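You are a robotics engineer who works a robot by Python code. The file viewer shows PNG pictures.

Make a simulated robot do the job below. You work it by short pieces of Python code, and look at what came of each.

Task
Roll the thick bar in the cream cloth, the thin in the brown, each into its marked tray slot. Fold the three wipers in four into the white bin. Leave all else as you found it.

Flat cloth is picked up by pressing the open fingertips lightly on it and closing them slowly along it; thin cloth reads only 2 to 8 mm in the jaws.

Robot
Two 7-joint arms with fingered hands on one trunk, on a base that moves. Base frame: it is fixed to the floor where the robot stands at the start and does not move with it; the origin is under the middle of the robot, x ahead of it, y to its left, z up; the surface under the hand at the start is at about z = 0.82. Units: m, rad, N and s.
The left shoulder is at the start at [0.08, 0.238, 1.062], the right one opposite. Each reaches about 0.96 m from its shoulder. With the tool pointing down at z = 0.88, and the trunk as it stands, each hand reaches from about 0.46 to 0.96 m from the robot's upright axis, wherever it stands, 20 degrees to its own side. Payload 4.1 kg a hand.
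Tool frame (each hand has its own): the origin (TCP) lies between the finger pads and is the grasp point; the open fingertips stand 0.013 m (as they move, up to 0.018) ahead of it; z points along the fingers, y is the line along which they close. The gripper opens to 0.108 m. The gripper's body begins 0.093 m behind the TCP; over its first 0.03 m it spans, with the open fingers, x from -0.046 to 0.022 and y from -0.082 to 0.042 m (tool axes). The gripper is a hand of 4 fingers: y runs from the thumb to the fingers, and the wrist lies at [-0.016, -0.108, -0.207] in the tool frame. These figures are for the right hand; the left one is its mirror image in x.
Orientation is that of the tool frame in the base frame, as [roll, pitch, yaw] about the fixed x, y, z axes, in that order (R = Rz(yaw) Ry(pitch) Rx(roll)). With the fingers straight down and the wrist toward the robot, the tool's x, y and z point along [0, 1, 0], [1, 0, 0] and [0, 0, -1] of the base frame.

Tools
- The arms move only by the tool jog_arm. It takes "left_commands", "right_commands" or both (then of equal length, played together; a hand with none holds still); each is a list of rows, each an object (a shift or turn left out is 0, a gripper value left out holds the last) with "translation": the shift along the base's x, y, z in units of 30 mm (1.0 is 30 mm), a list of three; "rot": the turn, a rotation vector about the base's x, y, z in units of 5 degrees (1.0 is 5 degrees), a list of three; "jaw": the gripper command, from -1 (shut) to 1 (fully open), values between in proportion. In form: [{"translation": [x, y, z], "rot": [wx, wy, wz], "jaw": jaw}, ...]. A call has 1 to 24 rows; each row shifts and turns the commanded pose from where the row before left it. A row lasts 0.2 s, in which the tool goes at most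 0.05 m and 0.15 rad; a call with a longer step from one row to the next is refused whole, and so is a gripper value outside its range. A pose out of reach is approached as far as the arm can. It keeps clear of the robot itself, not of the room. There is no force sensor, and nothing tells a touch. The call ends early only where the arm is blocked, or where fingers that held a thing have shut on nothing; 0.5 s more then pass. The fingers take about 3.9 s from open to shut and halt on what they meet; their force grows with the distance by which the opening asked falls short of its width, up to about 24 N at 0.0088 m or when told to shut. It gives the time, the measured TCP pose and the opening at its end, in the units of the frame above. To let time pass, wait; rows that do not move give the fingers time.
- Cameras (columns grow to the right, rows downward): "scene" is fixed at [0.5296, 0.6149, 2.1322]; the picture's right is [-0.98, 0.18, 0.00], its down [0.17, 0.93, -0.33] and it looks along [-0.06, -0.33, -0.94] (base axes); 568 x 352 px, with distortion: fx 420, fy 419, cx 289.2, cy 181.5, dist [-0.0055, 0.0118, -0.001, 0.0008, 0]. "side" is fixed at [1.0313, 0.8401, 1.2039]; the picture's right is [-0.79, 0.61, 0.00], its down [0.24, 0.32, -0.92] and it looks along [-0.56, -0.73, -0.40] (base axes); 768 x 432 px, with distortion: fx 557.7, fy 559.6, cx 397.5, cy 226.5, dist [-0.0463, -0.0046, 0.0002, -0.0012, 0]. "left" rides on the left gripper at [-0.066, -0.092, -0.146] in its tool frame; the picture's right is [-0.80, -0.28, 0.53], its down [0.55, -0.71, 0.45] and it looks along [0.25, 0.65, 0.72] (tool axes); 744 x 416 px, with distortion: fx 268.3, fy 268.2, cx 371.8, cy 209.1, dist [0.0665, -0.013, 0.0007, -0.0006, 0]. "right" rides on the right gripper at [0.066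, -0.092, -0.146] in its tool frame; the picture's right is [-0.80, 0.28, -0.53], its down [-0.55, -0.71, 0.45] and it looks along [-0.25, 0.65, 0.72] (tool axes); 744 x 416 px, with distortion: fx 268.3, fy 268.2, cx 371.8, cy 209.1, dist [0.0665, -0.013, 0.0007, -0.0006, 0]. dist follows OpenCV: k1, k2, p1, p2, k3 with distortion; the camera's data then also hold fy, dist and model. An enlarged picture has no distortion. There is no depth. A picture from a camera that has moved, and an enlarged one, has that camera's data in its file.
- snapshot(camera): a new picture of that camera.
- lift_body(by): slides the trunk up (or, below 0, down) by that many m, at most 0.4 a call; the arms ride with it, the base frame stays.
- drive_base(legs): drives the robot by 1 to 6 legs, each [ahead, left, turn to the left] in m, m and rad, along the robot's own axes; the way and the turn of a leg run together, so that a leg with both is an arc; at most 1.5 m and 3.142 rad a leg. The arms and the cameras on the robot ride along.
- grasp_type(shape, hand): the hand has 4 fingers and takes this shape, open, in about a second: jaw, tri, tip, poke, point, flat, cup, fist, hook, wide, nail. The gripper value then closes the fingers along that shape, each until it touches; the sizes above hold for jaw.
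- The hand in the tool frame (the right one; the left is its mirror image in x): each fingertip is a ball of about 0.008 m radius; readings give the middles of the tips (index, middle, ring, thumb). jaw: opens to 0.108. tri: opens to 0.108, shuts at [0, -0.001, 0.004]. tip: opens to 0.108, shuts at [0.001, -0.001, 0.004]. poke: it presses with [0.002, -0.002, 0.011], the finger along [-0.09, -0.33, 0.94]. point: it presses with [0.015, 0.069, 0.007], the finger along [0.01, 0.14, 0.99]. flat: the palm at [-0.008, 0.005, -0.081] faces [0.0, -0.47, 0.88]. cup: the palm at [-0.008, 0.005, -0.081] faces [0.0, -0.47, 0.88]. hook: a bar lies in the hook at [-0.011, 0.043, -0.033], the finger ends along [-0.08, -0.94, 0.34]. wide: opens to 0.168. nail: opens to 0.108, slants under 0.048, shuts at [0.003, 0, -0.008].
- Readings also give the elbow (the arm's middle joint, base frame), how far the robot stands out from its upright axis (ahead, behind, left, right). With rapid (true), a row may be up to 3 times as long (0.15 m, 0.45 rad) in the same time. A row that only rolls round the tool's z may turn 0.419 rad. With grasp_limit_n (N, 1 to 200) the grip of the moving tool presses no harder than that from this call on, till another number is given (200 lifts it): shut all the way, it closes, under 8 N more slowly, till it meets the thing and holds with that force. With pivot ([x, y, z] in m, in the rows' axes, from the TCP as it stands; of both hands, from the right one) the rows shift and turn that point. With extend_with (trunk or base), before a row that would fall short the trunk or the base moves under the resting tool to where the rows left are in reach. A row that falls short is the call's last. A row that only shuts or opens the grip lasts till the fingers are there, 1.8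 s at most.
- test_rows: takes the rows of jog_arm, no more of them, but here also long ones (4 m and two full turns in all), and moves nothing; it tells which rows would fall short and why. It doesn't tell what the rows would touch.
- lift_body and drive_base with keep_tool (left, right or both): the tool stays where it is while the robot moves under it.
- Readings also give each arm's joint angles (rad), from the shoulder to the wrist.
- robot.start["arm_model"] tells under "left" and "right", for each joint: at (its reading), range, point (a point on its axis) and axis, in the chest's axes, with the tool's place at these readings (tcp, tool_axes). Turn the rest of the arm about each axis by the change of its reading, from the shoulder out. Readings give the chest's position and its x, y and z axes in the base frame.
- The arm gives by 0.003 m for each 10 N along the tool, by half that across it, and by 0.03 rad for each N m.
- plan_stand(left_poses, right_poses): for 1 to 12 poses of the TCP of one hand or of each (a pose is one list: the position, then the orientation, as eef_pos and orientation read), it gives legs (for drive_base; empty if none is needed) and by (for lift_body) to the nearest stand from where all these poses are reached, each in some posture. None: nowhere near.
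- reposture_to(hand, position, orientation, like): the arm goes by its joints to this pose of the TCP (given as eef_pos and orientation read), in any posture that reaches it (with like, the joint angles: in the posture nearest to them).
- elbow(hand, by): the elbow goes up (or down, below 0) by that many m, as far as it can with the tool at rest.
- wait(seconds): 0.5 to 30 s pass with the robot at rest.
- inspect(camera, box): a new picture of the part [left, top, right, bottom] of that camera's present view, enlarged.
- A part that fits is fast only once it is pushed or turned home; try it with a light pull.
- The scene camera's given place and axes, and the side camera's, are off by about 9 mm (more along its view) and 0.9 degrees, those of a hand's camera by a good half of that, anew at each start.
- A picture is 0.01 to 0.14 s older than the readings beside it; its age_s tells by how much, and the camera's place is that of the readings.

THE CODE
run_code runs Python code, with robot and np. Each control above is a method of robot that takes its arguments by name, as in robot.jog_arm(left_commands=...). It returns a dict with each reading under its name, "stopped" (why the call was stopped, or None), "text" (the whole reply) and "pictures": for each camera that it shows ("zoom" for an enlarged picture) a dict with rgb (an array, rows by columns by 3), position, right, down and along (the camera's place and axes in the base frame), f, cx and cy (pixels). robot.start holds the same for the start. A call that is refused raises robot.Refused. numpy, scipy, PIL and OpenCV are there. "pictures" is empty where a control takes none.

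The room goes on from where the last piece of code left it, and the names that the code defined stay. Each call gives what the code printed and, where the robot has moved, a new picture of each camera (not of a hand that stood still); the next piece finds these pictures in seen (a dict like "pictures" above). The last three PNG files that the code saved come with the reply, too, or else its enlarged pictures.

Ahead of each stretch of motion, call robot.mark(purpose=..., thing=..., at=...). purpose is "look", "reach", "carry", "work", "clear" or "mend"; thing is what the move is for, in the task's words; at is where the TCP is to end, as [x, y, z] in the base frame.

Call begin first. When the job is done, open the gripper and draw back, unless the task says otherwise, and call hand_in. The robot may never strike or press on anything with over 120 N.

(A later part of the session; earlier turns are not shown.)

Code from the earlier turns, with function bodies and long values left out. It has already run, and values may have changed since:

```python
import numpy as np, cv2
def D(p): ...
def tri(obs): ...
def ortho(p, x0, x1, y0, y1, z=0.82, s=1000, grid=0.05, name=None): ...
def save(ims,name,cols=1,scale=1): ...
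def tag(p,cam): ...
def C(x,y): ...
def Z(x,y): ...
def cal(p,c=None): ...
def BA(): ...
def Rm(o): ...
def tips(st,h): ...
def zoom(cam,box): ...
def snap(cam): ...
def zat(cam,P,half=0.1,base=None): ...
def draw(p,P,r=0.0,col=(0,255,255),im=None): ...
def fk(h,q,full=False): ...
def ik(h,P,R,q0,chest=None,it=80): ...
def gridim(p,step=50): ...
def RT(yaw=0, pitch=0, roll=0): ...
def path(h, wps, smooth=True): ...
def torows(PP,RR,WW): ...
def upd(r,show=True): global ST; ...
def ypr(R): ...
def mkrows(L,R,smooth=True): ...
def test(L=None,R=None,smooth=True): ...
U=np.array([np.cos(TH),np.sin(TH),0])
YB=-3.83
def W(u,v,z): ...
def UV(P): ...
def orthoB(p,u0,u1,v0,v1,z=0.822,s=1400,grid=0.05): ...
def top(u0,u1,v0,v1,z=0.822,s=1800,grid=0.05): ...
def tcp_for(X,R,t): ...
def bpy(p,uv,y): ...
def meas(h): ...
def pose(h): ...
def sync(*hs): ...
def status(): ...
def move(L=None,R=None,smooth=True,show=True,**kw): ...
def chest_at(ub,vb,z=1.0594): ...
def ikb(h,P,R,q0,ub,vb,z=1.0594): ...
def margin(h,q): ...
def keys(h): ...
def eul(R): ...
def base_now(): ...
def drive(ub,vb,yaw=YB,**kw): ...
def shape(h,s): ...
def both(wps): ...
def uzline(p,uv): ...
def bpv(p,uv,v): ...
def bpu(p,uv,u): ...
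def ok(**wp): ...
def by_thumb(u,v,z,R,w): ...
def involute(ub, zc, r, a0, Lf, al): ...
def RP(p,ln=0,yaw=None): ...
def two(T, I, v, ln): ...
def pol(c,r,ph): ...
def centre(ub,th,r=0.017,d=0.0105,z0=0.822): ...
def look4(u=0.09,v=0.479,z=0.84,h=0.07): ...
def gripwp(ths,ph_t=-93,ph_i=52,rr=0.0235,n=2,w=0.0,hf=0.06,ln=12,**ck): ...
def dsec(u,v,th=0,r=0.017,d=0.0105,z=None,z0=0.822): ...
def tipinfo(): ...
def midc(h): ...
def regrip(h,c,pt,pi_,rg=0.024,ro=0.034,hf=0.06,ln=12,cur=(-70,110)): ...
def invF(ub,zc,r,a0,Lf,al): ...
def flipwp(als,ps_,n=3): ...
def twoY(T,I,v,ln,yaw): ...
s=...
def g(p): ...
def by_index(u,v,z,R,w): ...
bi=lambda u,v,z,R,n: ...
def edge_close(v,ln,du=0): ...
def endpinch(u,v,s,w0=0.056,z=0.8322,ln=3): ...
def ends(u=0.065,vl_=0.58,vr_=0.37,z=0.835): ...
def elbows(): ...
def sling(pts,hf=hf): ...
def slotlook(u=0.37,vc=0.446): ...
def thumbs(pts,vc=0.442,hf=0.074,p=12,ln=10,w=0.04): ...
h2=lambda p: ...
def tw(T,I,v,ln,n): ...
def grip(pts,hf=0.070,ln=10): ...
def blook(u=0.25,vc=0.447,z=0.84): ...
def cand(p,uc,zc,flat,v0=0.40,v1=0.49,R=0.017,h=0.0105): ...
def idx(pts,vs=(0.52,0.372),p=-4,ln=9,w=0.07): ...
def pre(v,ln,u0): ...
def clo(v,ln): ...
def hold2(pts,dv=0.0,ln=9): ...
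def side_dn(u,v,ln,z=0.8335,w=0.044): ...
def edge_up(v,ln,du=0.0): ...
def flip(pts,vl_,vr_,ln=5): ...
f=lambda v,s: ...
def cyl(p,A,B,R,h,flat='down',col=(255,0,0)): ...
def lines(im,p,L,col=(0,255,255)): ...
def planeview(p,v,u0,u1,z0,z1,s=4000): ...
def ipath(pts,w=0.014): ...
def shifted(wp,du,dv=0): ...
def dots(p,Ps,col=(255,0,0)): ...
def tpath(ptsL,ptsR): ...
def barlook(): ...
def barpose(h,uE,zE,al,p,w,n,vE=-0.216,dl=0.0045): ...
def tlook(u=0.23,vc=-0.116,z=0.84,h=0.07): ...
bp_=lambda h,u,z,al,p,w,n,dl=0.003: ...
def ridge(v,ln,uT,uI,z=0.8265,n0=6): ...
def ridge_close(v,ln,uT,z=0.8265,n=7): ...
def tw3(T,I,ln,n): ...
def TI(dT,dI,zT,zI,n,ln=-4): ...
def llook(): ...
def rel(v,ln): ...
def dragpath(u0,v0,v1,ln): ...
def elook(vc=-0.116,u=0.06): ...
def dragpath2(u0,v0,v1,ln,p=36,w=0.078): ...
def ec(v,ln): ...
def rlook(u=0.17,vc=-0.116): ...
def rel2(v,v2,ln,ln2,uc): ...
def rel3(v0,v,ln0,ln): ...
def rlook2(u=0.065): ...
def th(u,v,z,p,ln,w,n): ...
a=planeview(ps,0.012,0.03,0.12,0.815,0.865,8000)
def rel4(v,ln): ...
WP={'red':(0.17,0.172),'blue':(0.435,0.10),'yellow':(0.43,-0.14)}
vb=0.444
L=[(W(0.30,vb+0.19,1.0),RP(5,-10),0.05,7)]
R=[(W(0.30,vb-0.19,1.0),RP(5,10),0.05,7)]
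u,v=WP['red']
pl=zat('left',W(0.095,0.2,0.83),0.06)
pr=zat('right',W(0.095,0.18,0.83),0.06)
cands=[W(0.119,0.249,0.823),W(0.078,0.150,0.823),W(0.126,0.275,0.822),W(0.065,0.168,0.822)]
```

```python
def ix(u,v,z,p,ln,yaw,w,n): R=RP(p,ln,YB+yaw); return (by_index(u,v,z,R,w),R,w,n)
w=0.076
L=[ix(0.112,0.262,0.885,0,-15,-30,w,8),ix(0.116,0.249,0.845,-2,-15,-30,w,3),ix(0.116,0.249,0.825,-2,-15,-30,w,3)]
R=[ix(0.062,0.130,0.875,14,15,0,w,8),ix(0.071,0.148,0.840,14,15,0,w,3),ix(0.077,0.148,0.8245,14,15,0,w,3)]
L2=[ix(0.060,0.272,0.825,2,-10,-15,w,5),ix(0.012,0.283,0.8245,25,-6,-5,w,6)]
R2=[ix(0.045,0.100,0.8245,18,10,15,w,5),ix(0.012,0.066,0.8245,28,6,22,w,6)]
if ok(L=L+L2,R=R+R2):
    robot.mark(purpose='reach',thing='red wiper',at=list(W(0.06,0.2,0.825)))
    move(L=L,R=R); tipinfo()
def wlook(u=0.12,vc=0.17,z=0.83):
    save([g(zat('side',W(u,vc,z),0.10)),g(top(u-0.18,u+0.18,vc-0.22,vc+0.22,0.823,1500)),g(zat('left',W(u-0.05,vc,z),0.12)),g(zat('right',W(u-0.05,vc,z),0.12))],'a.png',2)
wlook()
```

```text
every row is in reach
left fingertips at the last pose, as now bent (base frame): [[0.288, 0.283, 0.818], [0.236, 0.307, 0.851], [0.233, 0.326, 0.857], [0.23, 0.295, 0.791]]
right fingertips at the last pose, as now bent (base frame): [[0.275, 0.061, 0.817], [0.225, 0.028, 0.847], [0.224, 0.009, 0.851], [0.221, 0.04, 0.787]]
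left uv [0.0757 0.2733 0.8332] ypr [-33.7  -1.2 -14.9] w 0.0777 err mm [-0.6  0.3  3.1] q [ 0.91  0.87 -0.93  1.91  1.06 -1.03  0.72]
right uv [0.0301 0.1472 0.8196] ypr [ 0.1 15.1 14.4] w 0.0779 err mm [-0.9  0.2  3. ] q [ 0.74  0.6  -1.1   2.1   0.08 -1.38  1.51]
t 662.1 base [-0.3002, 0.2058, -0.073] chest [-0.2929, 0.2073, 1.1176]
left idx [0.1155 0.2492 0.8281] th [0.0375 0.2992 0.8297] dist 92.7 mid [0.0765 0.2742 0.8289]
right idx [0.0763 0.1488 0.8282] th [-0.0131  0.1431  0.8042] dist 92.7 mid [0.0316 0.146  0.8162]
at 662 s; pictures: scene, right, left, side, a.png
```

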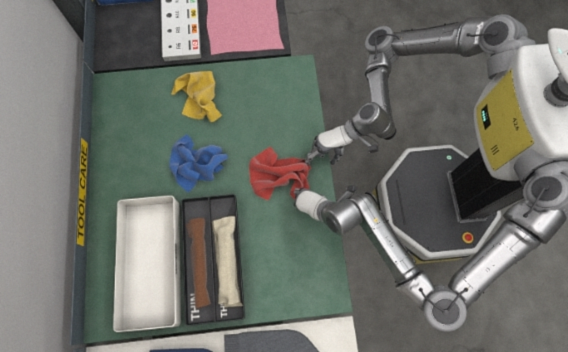

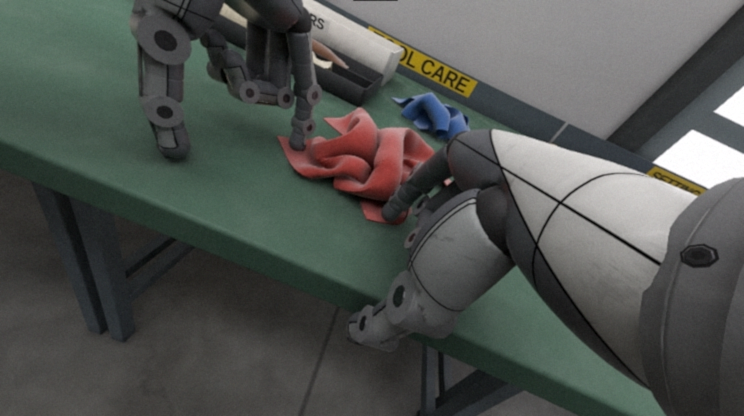

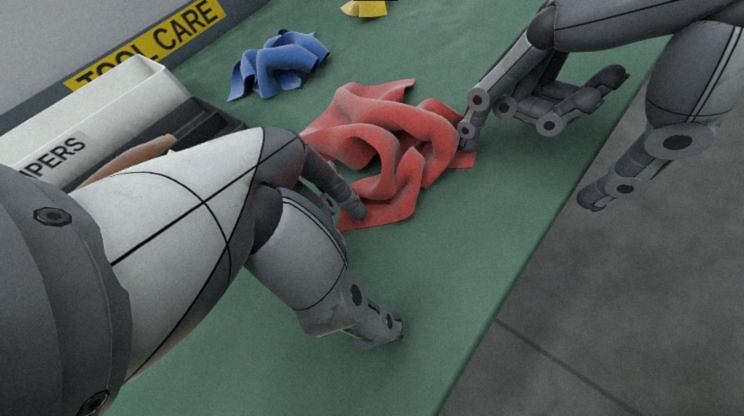

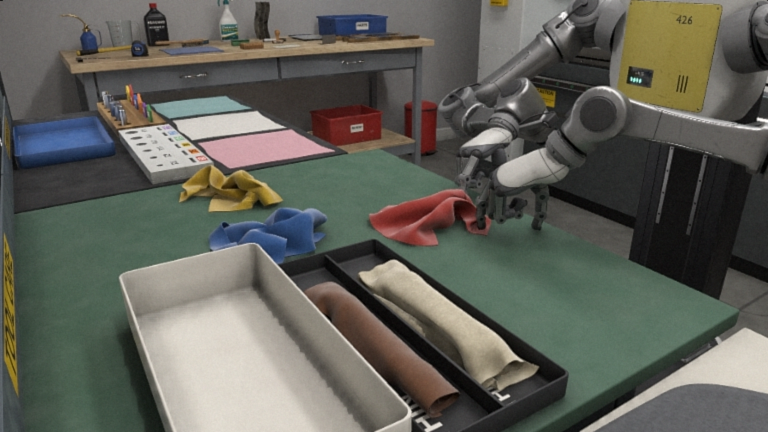

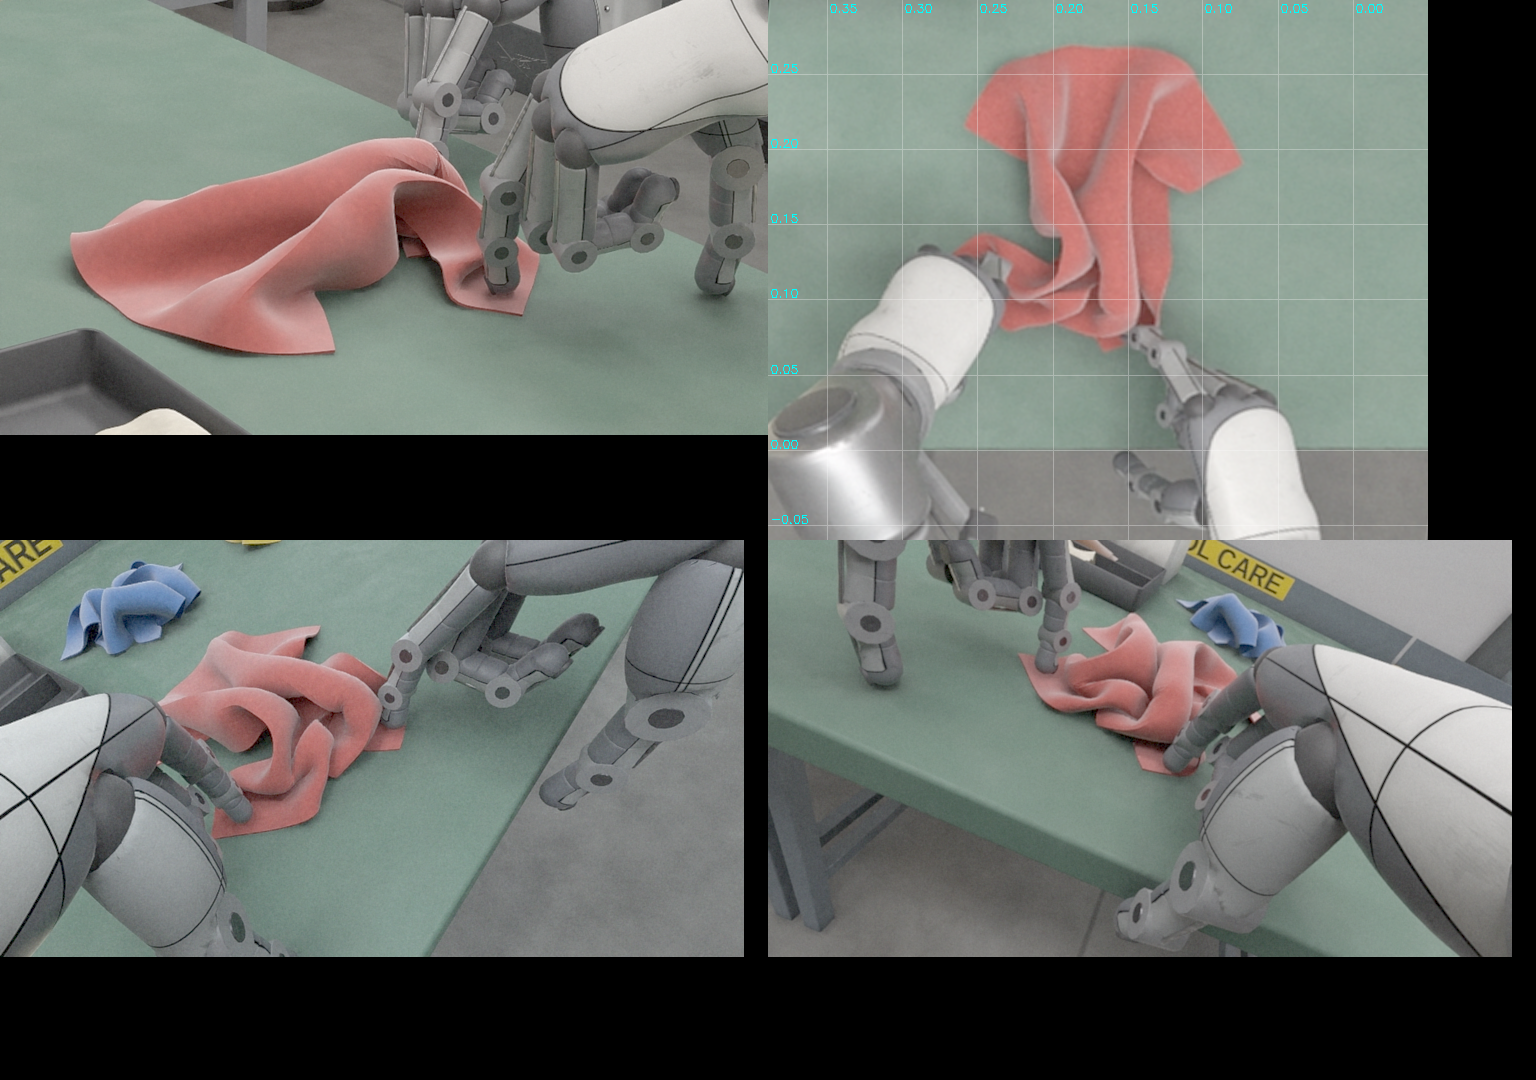

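```python
L2=[ix(0.066,0.270,0.825,-3,-10,-15,w,5),ix(0.012,0.283,0.8245,25,-6,-5,w,6)]
if ok(L=L2,R=R2):
    robot.mark(purpose='work',thing='red wiper',at=list(W(-0.03,0.175,0.81)))
    move(L=L2,R=R2); tipinfo()
wlook(0.1)
```

```text
every row is in reach
left fingertips at the last pose, as now bent (base frame): [[0.301, 0.281, 0.824], [0.236, 0.307, 0.851], [0.233, 0.326, 0.856], [0.219, 0.299, 0.785]]
right fingertips at the last pose, as now bent (base frame): [[0.287, 0.065, 0.824], [0.226, 0.028, 0.847], [0.225, 0.009, 0.852], [0.211, 0.035, 0.781]]
left uv [-0.0321  0.287   0.8105] ypr [-11.5  25.3  -5.5] w 0.0801 err mm [-0.7 -0.1  2.4] q [ 0.48  0.82 -1.1   2.32 -0.26 -1.31  1.41]
right uv [-0.028   0.0499  0.8085] ypr [21.  28.5  5.3] w 0.0781 err mm [-0.5  0.3  2.7] q [ 0.46  0.96 -1.06  2.26 -0.2  -0.86  1.32]
t 664.8 base [-0.3002, 0.2058, -0.073] chest [-0.2938, 0.2067, 1.1175]
left idx [0.0135 0.2835 0.8277] th [-0.0716  0.2944  0.7874] dist 94.8 mid [-0.029   0.289   0.8076]
right idx [0.0119 0.0661 0.8269] th [-0.0621  0.0312  0.7839] dist 92.4 mid [-0.0251  0.0486  0.8054]
at 665 s; pictures: scene, right, left, side, a.png
```

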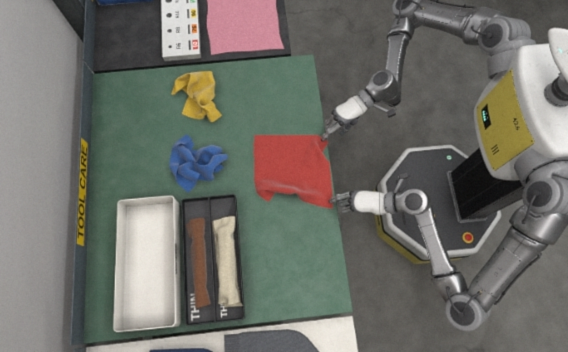

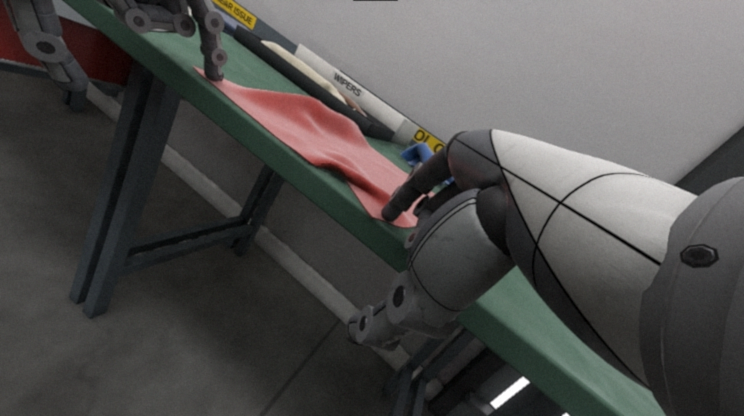

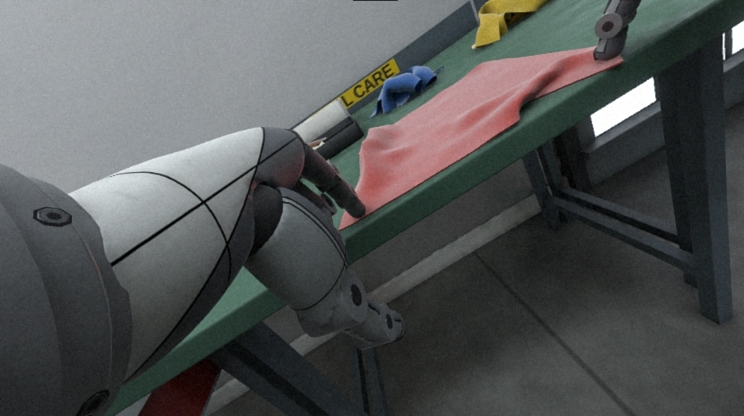

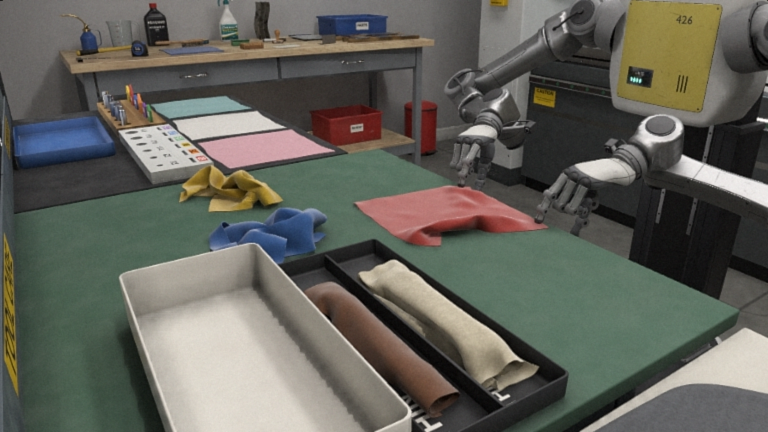

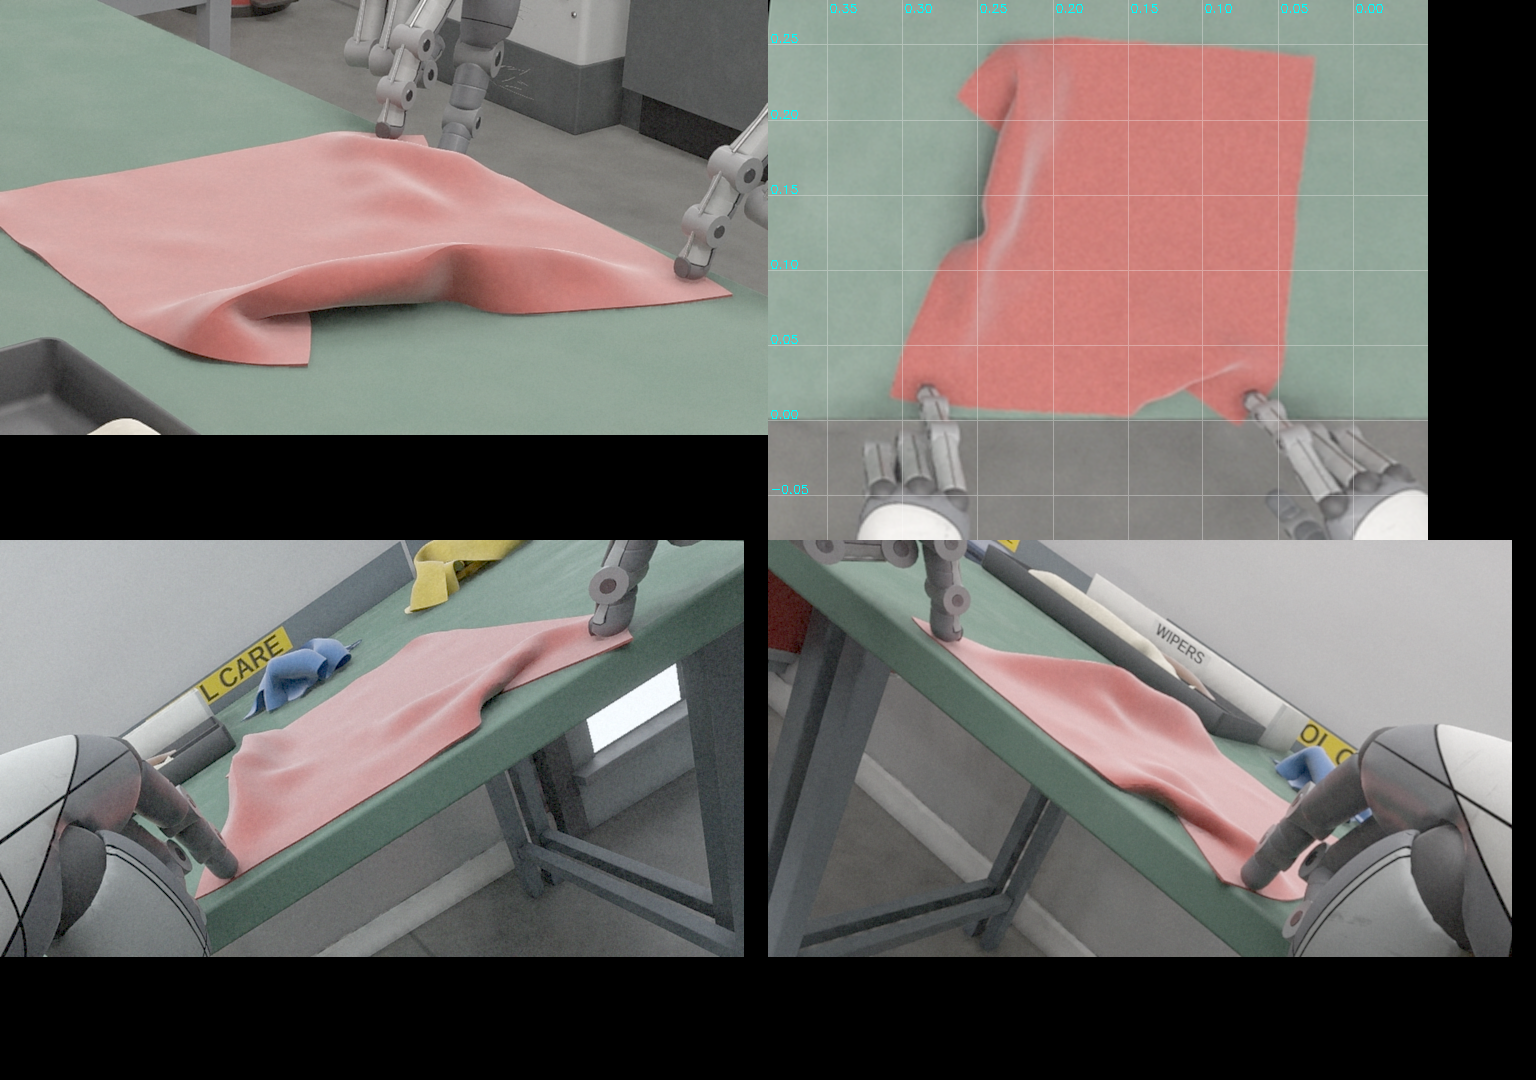

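```python
L=[ix(0.012,0.286,0.8245,28,-6,-5,w,3),ix(0.014,0.284,0.839,33,-6,-3,w,2),ix(0.032,0.279,0.839,38,-6,0,w,3)]
R=[ix(0.012,0.040,0.8245,30,6,25,w,3),ix(0.013,0.044,0.839,33,6,15,w,2),ix(0.024,0.056,0.839,38,6,3,w,3)]
if ok(L=L,R=R):
    move(L=L,R=R); tipinfo()
wlook(0.1)
```

```text
every row is in reach
left fingertips at the last pose, as now bent (base frame): [[0.323, 0.277, 0.84], [0.249, 0.296, 0.85], [0.244, 0.315, 0.853], [0.248, 0.286, 0.782]]
right fingertips at the last pose, as now bent (base frame): [[0.298, 0.054, 0.838], [0.226, 0.04, 0.849], [0.218, 0.022, 0.853], [0.225, 0.05, 0.782]]
left uv [-0.0068  0.279   0.8124] ypr [-7.7 38.  -4.8] w 0.081 err mm [-0.  -0.4 -0.8] q [ 0.43  0.72 -1.11  2.17 -0.6  -1.27  1.5 ]
right uv [-0.0132  0.0535  0.8122] ypr [ 2.9 38.3  4.7] w 0.0799 err mm [ 1.6 -0.2 -1. ] q [ 0.34  0.7  -1.02  2.18 -0.6  -1.15  1.4 ]
t 667.6 base [-0.3002, 0.2058, -0.073] chest [-0.2929, 0.2068, 1.1175]
left idx [0.0322 0.2784 0.8359] th [-0.0408  0.2829  0.7811] dist 91.4 mid [-0.0043  0.2806  0.8085]
right idx [0.0243 0.0566 0.8357] th [-0.0468  0.0471  0.7814] dist 90.0 mid [-0.0113  0.0518  0.8086]
at 668 s; pictures: scene, right, left, side, a.png
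```

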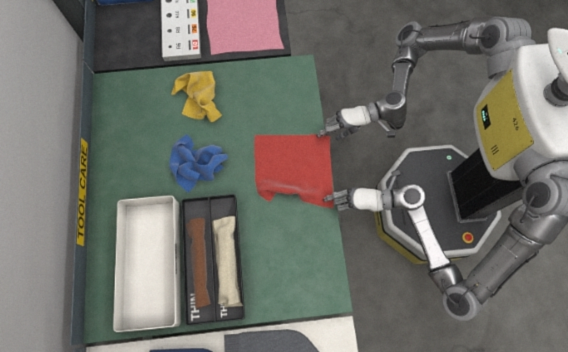

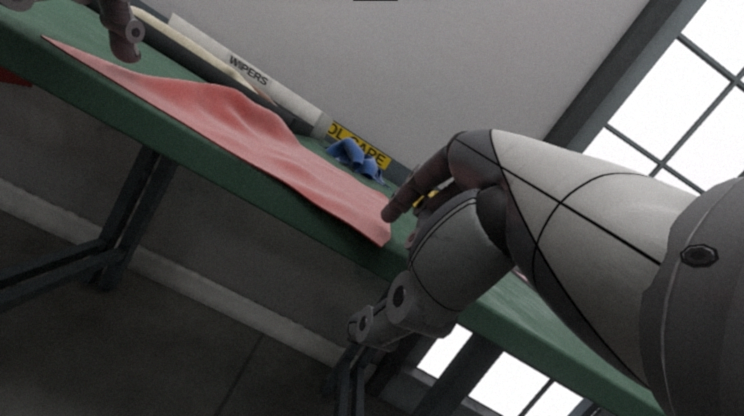

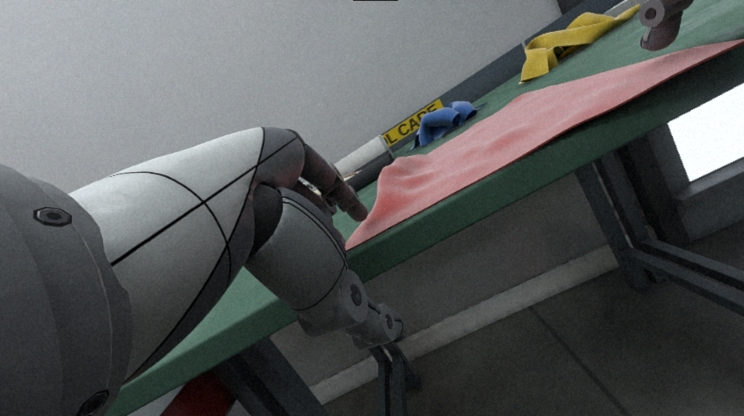

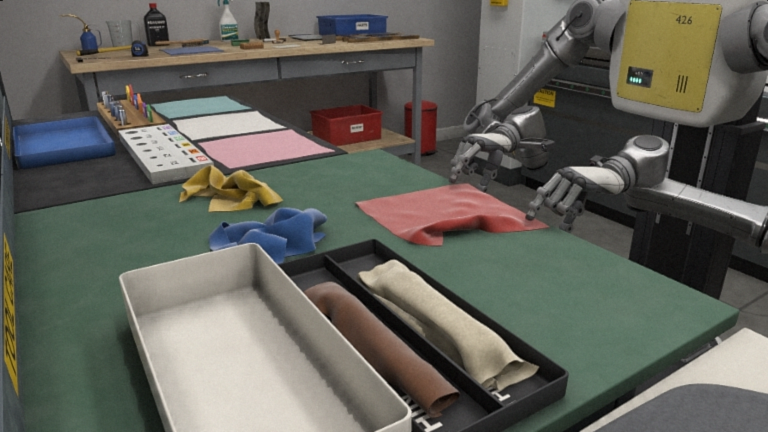

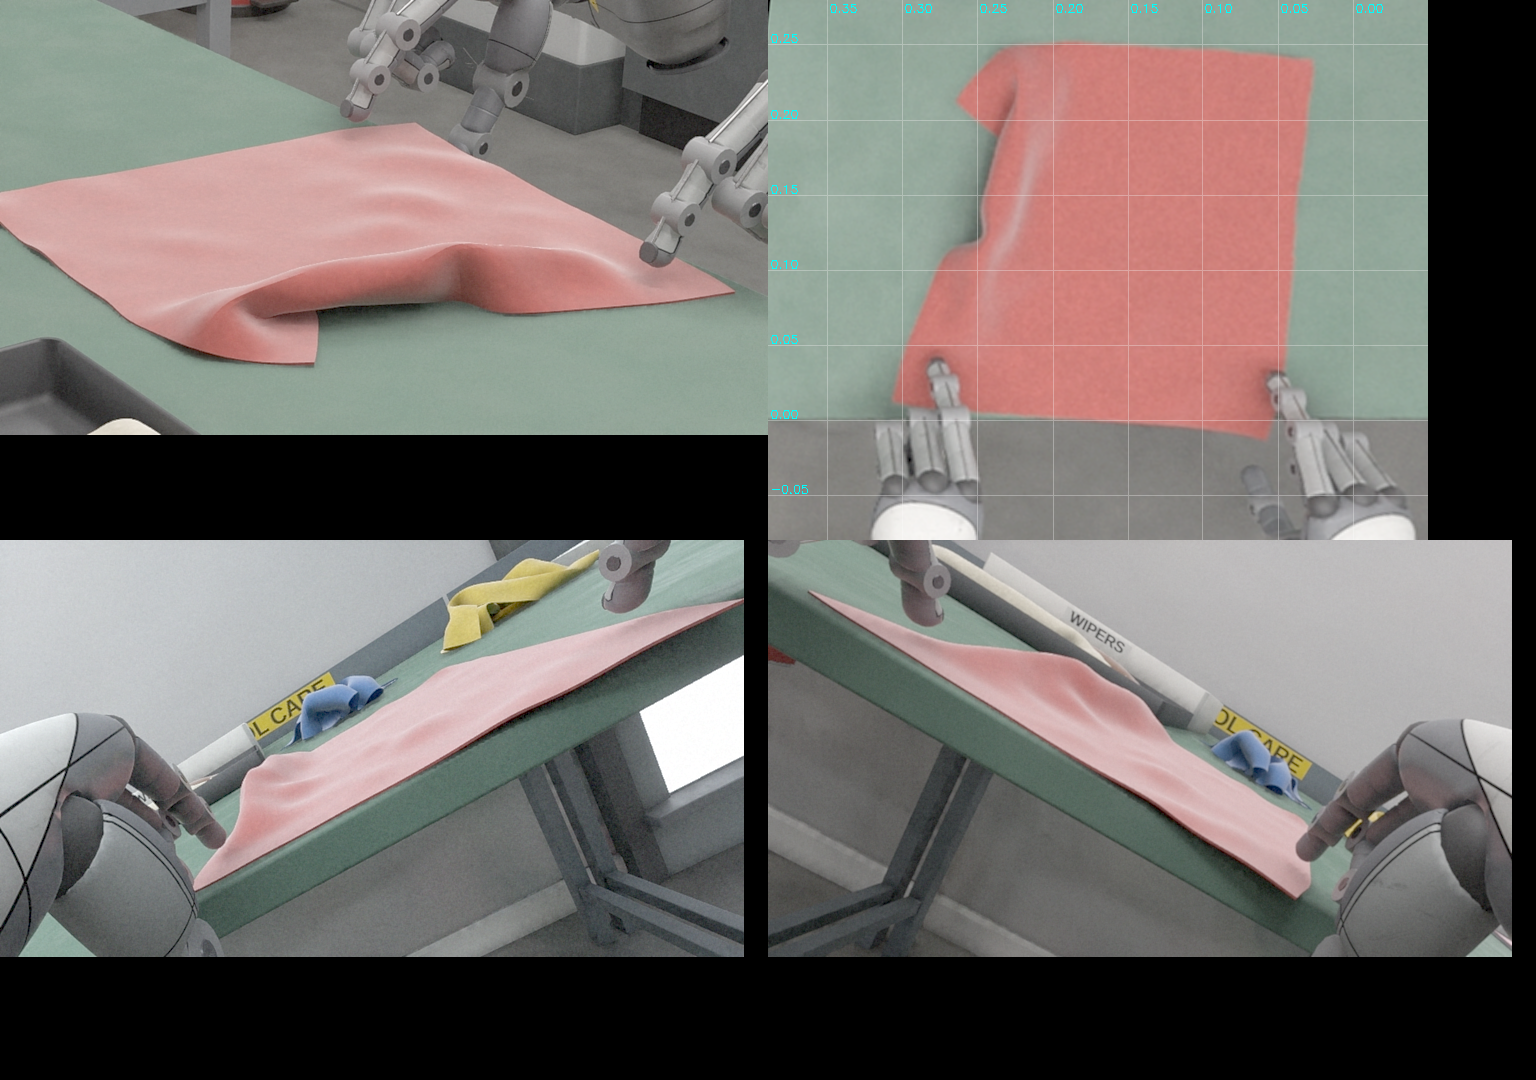

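```python
def pair(pts,vl_,vr_,ln=5,yaw=0,w=0.0): return dict(L=[(W(u,vl_,z),RP(p,-ln,YB-yaw),w,n) for u,z,p,n in pts],R=[(W(u,vr_,z),RP(p,ln,YB+yaw),w,n) for u,z,p,n in pts])
vl,vr=0.287,0.073
LIFT=lambda p1:[(-0.008,0.83,55,2),(-0.005,0.88,48,3),(-0.015,0.97,30,4),(-0.035,1.04,p1+4,3),(-0.045,1.07,p1,2),(-0.04,1.028,p1,3)]
LAY=lambda p1:[(0.0,1.028,p1,2),(0.07,1.008,p1-3,3),(0.114,0.958,15,3),(0.135,0.925,15,2),(0.105,0.912,20,2),(0.055,0.89,35,3),(0.012,0.858,48,3),(-0.008,0.84,55,2)]
import io,contextlib
def okq(**wp):
    b=io.StringIO()
    with contextlib.redirect_stdout(b): r=ok(**wp)
    return r,[l[:230] for l in b.getvalue().split('\n') if 'short' in l or 'fast' in l]
for du,dz in((0,0),(0.04,0),(0,-0.08),(0.04,-0.08)):
    for p1 in(15,30):
        wp=pair(LIFT(p1)+LAY(p1),vl,vr)
        wp={k:[(P+du*U+[0,0,dz],R,w,n) for P,R,w,n in v] for k,v in wp.items()}
        print(du,dz,p1,okq(**wp))
```

```text
0 0 15 (False, ['too fast right 0.026 0.152', 'too fast right 0.026 0.152', 'left hand would fall short: row 6, 7, 8 (row 6: joint 4, 6 at its end (1 is at the shoulder); short by 0.029 m and 0.07 rad; another posture of the arm reaches the last pose; with extend_with the robot looks for a place from which', 'right hand would fall short: row 6, 7, 8 (row 6: joint 4, 6 at its end (1 is at the shoulder); short by 0.017 m and 0.052 rad; another posture of the arm reaches the last pose; with extend_with the robot looks for a place from whi'])
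0 0 30 (False, ['too fast right 0.026 0.152', 'too fast right 0.026 0.152', "left hand would fall short: row 7 (row 7: the arm would meet the robot's body; short by 0.009 m and 0.017 rad; another posture of the arm reaches the last pose; with extend_with the robot looks for a place from which the rows are ", "right hand would fall short: row 7 (row 7: the arm would meet the robot's body; short by 0.016 m and 0.035 rad; another posture of the arm reaches the last pose; with extend_with the robot looks for a place from which the rows are"])
0.04 0 15 (True, ['too fast right 0.0343 0.152', 'too fast right 0.0343 0.152'])
0.04 0 30 (True, ['too fast right 0.0343 0.152', 'too fast right 0.0343 0.152'])
0 -0.08 15 (False, ['too fast right 0.0464 0.152', 'too fast right 0.0464 0.152', 'left hand would fall short: row 7 (row 7: joint 4, 6 at its end (1 is at the shoulder); short by 0.021 m and 0.052 rad; another posture of the arm reaches the last pose; with extend_with the robot looks for a place from which the ', 'right hand would fall short: row 7 (row 7: joint 4, 6 at its end (1 is at the shoulder); short by 0.009 m and 0.017 rad; another posture of the arm reaches the last pose; with extend_with the robot looks for a place from which the'])
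0 -0.08 30 (True, ['too fast right 0.0464 0.152', 'too fast right 0.0464 0.152'])
0.04 -0.08 15 (True, ['too fast left 0.0514 0.149', 'too fast right 0.0556 0.152', 'too fast left 0.0514 0.149', 'too fast right 0.0556 0.152'])
0.04 -0.08 30 (True, ['too fast left 0.0514 0.149', 'too fast right 0.0556 0.152', 'too fast left 0.0514 0.149', 'too fast right 0.0556 0.152'])
at 668 s; pictures: scene, side
```

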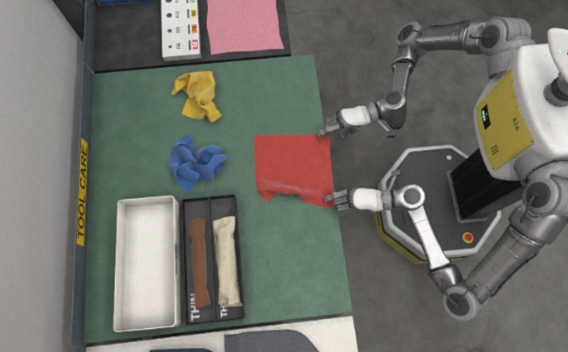

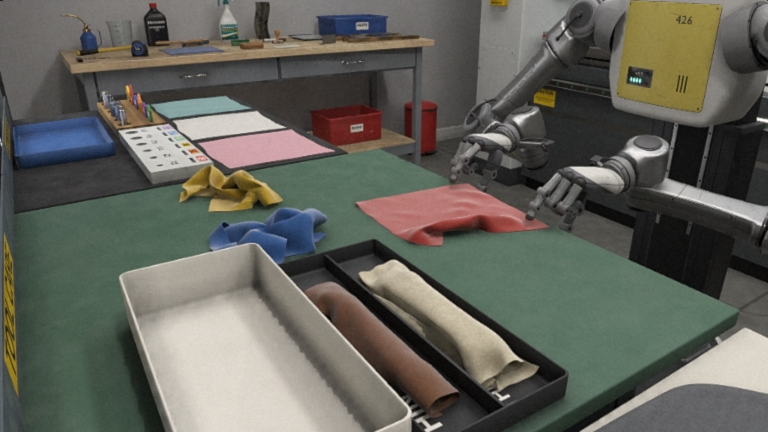

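```python
import inspect as _i
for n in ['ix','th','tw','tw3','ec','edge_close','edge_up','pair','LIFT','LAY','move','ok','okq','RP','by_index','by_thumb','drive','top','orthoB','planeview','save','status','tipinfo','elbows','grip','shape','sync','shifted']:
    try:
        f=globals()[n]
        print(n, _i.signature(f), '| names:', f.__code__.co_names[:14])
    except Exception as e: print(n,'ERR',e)
status(); 
try: tipinfo()
except Exception as e: print(e)
```

```text
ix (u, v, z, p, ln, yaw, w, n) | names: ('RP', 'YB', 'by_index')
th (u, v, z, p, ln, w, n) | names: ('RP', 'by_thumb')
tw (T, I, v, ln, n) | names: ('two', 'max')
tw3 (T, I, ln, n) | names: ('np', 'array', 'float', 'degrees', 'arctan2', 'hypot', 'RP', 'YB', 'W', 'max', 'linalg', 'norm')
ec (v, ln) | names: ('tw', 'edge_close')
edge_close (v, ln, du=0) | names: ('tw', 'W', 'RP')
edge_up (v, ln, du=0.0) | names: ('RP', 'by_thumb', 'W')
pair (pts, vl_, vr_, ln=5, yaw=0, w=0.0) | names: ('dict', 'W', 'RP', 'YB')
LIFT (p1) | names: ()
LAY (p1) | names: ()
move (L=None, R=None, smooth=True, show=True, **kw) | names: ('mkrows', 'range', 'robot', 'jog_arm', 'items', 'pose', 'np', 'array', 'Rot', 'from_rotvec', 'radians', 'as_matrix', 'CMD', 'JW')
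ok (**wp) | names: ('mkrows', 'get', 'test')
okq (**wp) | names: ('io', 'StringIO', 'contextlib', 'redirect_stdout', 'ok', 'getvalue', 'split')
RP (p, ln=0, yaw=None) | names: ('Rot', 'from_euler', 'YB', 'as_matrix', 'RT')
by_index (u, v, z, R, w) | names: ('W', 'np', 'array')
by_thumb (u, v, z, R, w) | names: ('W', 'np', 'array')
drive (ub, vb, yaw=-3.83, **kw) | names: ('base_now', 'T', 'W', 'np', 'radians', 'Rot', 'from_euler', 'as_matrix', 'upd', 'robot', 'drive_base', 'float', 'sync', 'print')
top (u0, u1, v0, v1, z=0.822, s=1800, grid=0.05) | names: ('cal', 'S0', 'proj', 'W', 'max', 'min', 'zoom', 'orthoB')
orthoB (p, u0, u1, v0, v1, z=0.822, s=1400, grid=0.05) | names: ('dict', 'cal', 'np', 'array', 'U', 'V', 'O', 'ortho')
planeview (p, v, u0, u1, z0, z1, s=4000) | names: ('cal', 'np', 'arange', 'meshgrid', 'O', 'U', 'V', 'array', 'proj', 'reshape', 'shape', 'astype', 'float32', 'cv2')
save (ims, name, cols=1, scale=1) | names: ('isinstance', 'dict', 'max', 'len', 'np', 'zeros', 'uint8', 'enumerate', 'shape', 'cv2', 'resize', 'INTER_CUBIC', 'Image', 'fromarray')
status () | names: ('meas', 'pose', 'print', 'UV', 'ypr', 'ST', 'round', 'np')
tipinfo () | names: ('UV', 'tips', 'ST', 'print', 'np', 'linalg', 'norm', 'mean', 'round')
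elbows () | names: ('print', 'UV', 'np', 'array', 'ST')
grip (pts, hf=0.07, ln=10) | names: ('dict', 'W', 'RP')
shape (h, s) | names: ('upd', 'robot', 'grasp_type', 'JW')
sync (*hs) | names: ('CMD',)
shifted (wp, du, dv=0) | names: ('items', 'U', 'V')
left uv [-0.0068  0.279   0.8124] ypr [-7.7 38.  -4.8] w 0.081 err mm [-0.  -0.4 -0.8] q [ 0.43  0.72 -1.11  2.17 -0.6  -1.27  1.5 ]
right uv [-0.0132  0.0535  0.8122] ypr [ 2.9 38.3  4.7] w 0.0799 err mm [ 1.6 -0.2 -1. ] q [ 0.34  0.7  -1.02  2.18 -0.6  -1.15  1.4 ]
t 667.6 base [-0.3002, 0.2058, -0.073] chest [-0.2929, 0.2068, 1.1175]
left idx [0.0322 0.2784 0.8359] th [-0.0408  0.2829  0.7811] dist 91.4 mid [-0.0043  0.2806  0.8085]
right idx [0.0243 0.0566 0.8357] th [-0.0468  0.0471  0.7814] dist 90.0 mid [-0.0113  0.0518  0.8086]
at 668 s; pictures: none, as the robot has not moved
```

```python
def showwp(l):
    for P,R,w,n in l:
        print(np.round(UV(P),4), np.round(ypr(R),1), round(w,4) if w is not None else None, n)
print('ec'); showwp(ec(0.287,-6))
print('edge_up'); showwp(edge_up(0.287,-6))
print(LIFT(20)); print(LAY(20))
import dis
a=top(-0.10,0.32,-0.05,0.40,0.822,1800,0.05)
s=snap('side')
save([a],'a.png'); save([s],'b.png')
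```

```text
ec
[-0.0293  0.2873  0.7981] [-8.5 51.5 -3.7] 0.064 4
[-0.0196  0.2873  0.8043] [-9.  58.9 -3.1] 0.0419 4
[-0.0123  0.2873  0.817 ] [-9.  60.3 -3. ] 0.0151 5
[-0.009   0.287   0.8255] [-8.8 55.1 -3.4] 0.004 2
[-0.01   0.287  0.829] [-8.8 55.1 -3.4] 0.0 1
Traceback (most recent call last):
  File "code189", line 5, in <module>
    print('ec'); showwp(ec(0.287,-6))
                 ~~~~~~^^^^^^^^^^^^^^
  File "code189", line 4, in showwp
    print(np.round(UV(P),4), np.round(ypr(R),1), round(w,4) if w is not None else None, n)
                                      ~~~^^^
  File "code8", line 32, in ypr
    a=Rot.from_matrix(R@B.T).as_euler('ZXY',degrees=True); return np.array([a[0],-a[2],a[1]]).round(1)
                      ~^~~~
ValueError: matmul: Input operand 0 does not have enough dimensions (has 0, gufunc core with signature (n?,k),(k,m?)->(n?,m?) requires 1)
at 668 s; pictures: none, as the robot has not moved
```

```python
def showwp(l):
    for P,R,w,n in l:
        print(None if P is None else np.round(UV(P),4), None if R is None else np.round(ypr(R),1), round(w,4) if w is not None else None, n)
print('ec'); showwp(ec(0.287,-6))
print('edge_up'); showwp(edge_up(0.287,-6))
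print(LIFT(20)); print(LAY(20))
a=top(-0.10,0.32,-0.05,0.40,0.822,1800,0.05)
s=snap('side')
save([a],'a.png'); save([s],'b.png')
```

```text
ec
[-0.0293  0.2873  0.7981] [-8.5 51.5 -3.7] 0.064 4
[-0.0196  0.2873  0.8043] [-9.  58.9 -3.1] 0.0419 4
[-0.0123  0.2873  0.817 ] [-9.  60.3 -3. ] 0.0151 5
[-0.009   0.287   0.8255] [-8.8 55.1 -3.4] 0.004 2
[-0.01   0.287  0.829] [-8.8 55.1 -3.4] 0.0 1
None None 0.0 3
edge_up
[0.005  0.2873 0.8132] [-8.8 55.1 -3.4] 0.052 5
[0.0014 0.2873 0.8297] [-8.8 55.1 -3.4] 0.036 4
[-0.0037  0.2873  0.8333] [-8.8 55.1 -3.4] 0.018 4
[-0.009  0.287  0.83 ] [-8.8 55.1 -3.4] 0.0 2
None None 0.0 3
[(-0.008, 0.83, 55, 2), (-0.005, 0.88, 48, 3), (-0.015, 0.97, 30, 4), (-0.035, 1.04, 24, 3), (-0.045, 1.07, 20, 2), (-0.04, 1.028, 20, 3)]
[(0.0, 1.028, 20, 2), (0.07, 1.008, 17, 3), (0.114, 0.958, 15, 3), (0.135, 0.925, 15, 2), (0.105, 0.912, 20, 2), (0.055, 0.89, 35, 3), (0.012, 0.858, 48, 3), (-0.008, 0.84, 55, 2)]
at 668 s; pictures: a.png, b.png
```

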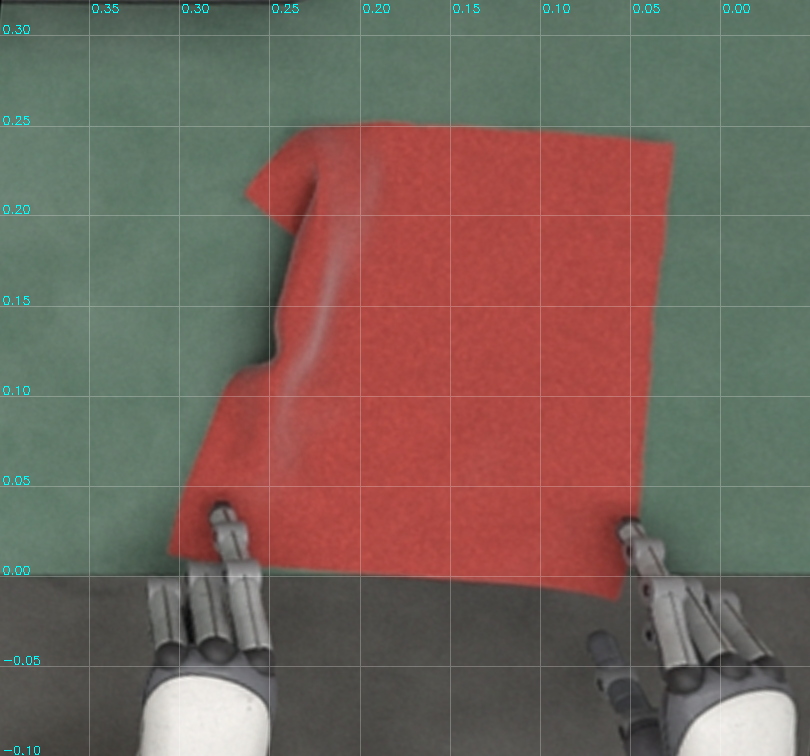

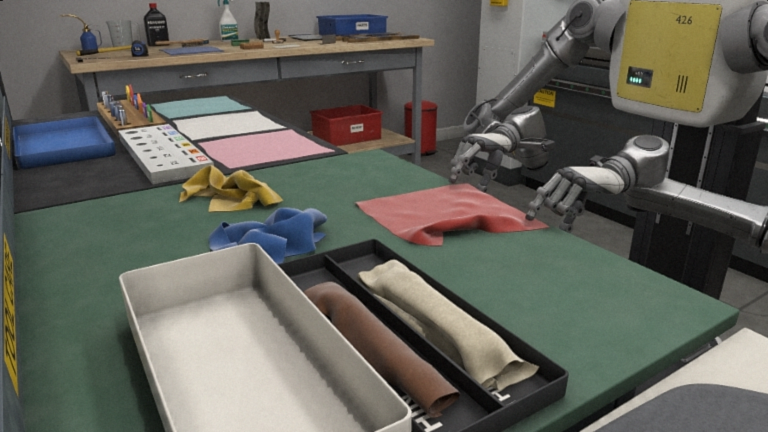

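```python
robot.mark(purpose='reach',thing='red wiper',at=[float(x) for x in W(0.03,0.287,0.825)])
drive(-0.630,0.175,keep_tool='both')
status(); tipinfo(); elbows()
vl,vr=0.287,0.073
press=dict(L=[ix(0.030,vl,0.8245,38,-6,0,0.078,3)],R=[ix(0.006,vr,0.8245,38,6,0,0.078,3)])
drag=dict(L=[ix(0.008,vl,0.8245,38,-6,0,0.078,4),ix(-0.002,vl,0.8255,40,-6,0,0.078,2)],R=[ix(0.003,vr,0.8245,38,6,0,0.078,4),ix(-0.002,vr,0.8255,40,6,0,0.078,2)])
print(ok(L=press['L']+drag['L'],R=press['R']+drag['R']))
```

```text
base uv [-0.6254  0.1758  0.    ] -3.552338329811104
left uv [-0.007   0.279   0.8127] ypr [-7.3 38.  -4.8] w 0.081 err mm [0. 0. 0.] q [ 0.51  0.68 -1.09  2.05 -0.53 -1.21  1.51]
right uv [-0.0142  0.0529  0.8129] ypr [ 2.8 38.1  4.8] w 0.0799 err mm [0. 0. 0.] q [ 0.4   0.7  -0.97  2.08 -0.52 -1.08  1.42]
t 669.5 base [-0.3423, 0.2172, -0.062] chest [-0.3401, 0.2172, 1.1181]
left idx [0.032  0.2787 0.8362] th [-0.041   0.2827  0.7814] dist 91.4 mid [-0.0045  0.2807  0.8088]
right idx [0.0234 0.0558 0.8363] th [-0.0479  0.0466  0.7822] dist 90.0 mid [-0.0122  0.0512  0.8092]
left elbow [-0.356   0.6176  0.856 ]
right elbow [-0.3902 -0.2797  0.845 ]
every row is in reach
left fingertips at the last pose, as now bent (base frame): [[0.286, 0.286, 0.823], [0.214, 0.307, 0.833], [0.209, 0.325, 0.837], [0.216, 0.296, 0.766]]
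right fingertips at the last pose, as now bent (base frame): [[0.272, 0.073, 0.823], [0.198, 0.062, 0.833], [0.189, 0.045, 0.836], [0.201, 0.073, 0.766]]
True
at 670 s; pictures: scene, side
```

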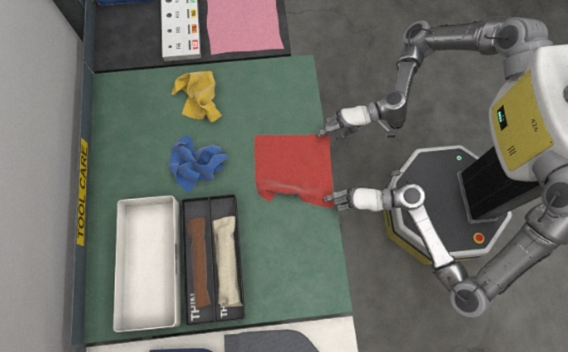

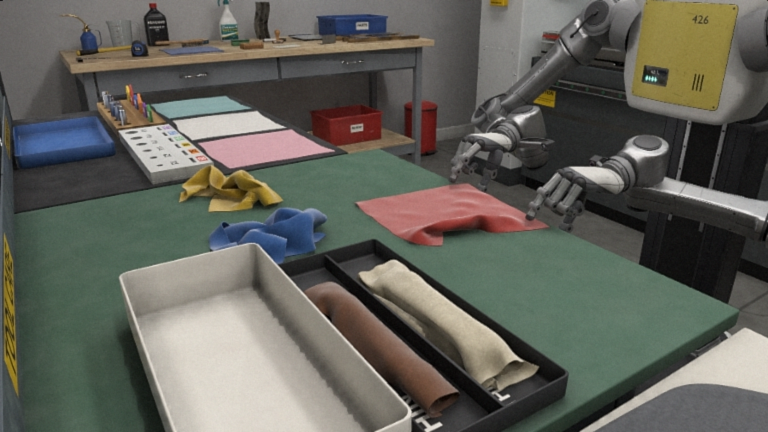

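```python
robot.mark(purpose='work',thing='red wiper',at=[float(x) for x in W(-0.04,0.287,0.80)])
move(L=press['L']+drag['L'],R=press['R']+drag['R'])
tipinfo()
a=top(-0.10,0.32,-0.05,0.40,0.822,1800,0.05)
save([a],'a.png')
```

```text
left uv [-0.04    0.2877  0.8001] ypr [-7.8 40.7 -4.7] w 0.0807 err mm [0.7 0.2 2.4] q [ 0.41  0.7  -1.11  2.08 -0.67 -1.19  1.56]
right uv [-0.0407  0.073   0.8004] ypr [ 0.2 40.8  4.6] w 0.0794 err mm [0.  0.4 2.7] q [ 0.34  0.61 -1.01  2.07 -0.69 -1.14  1.44]
t 671.8 base [-0.3423, 0.2171, -0.062] chest [-0.3411, 0.2173, 1.1191]
left idx [-0.0023  0.2867  0.828 ] th [-0.0731  0.292   0.7663] dist 94.1 mid [-0.0377  0.2894  0.7972]
right idx [-0.0025  0.0733  0.8275] th [-0.0732  0.0685  0.7681] dist 92.5 mid [-0.0378  0.0709  0.7978]
at 672 s; pictures: scene, right, left, side, a.png
```

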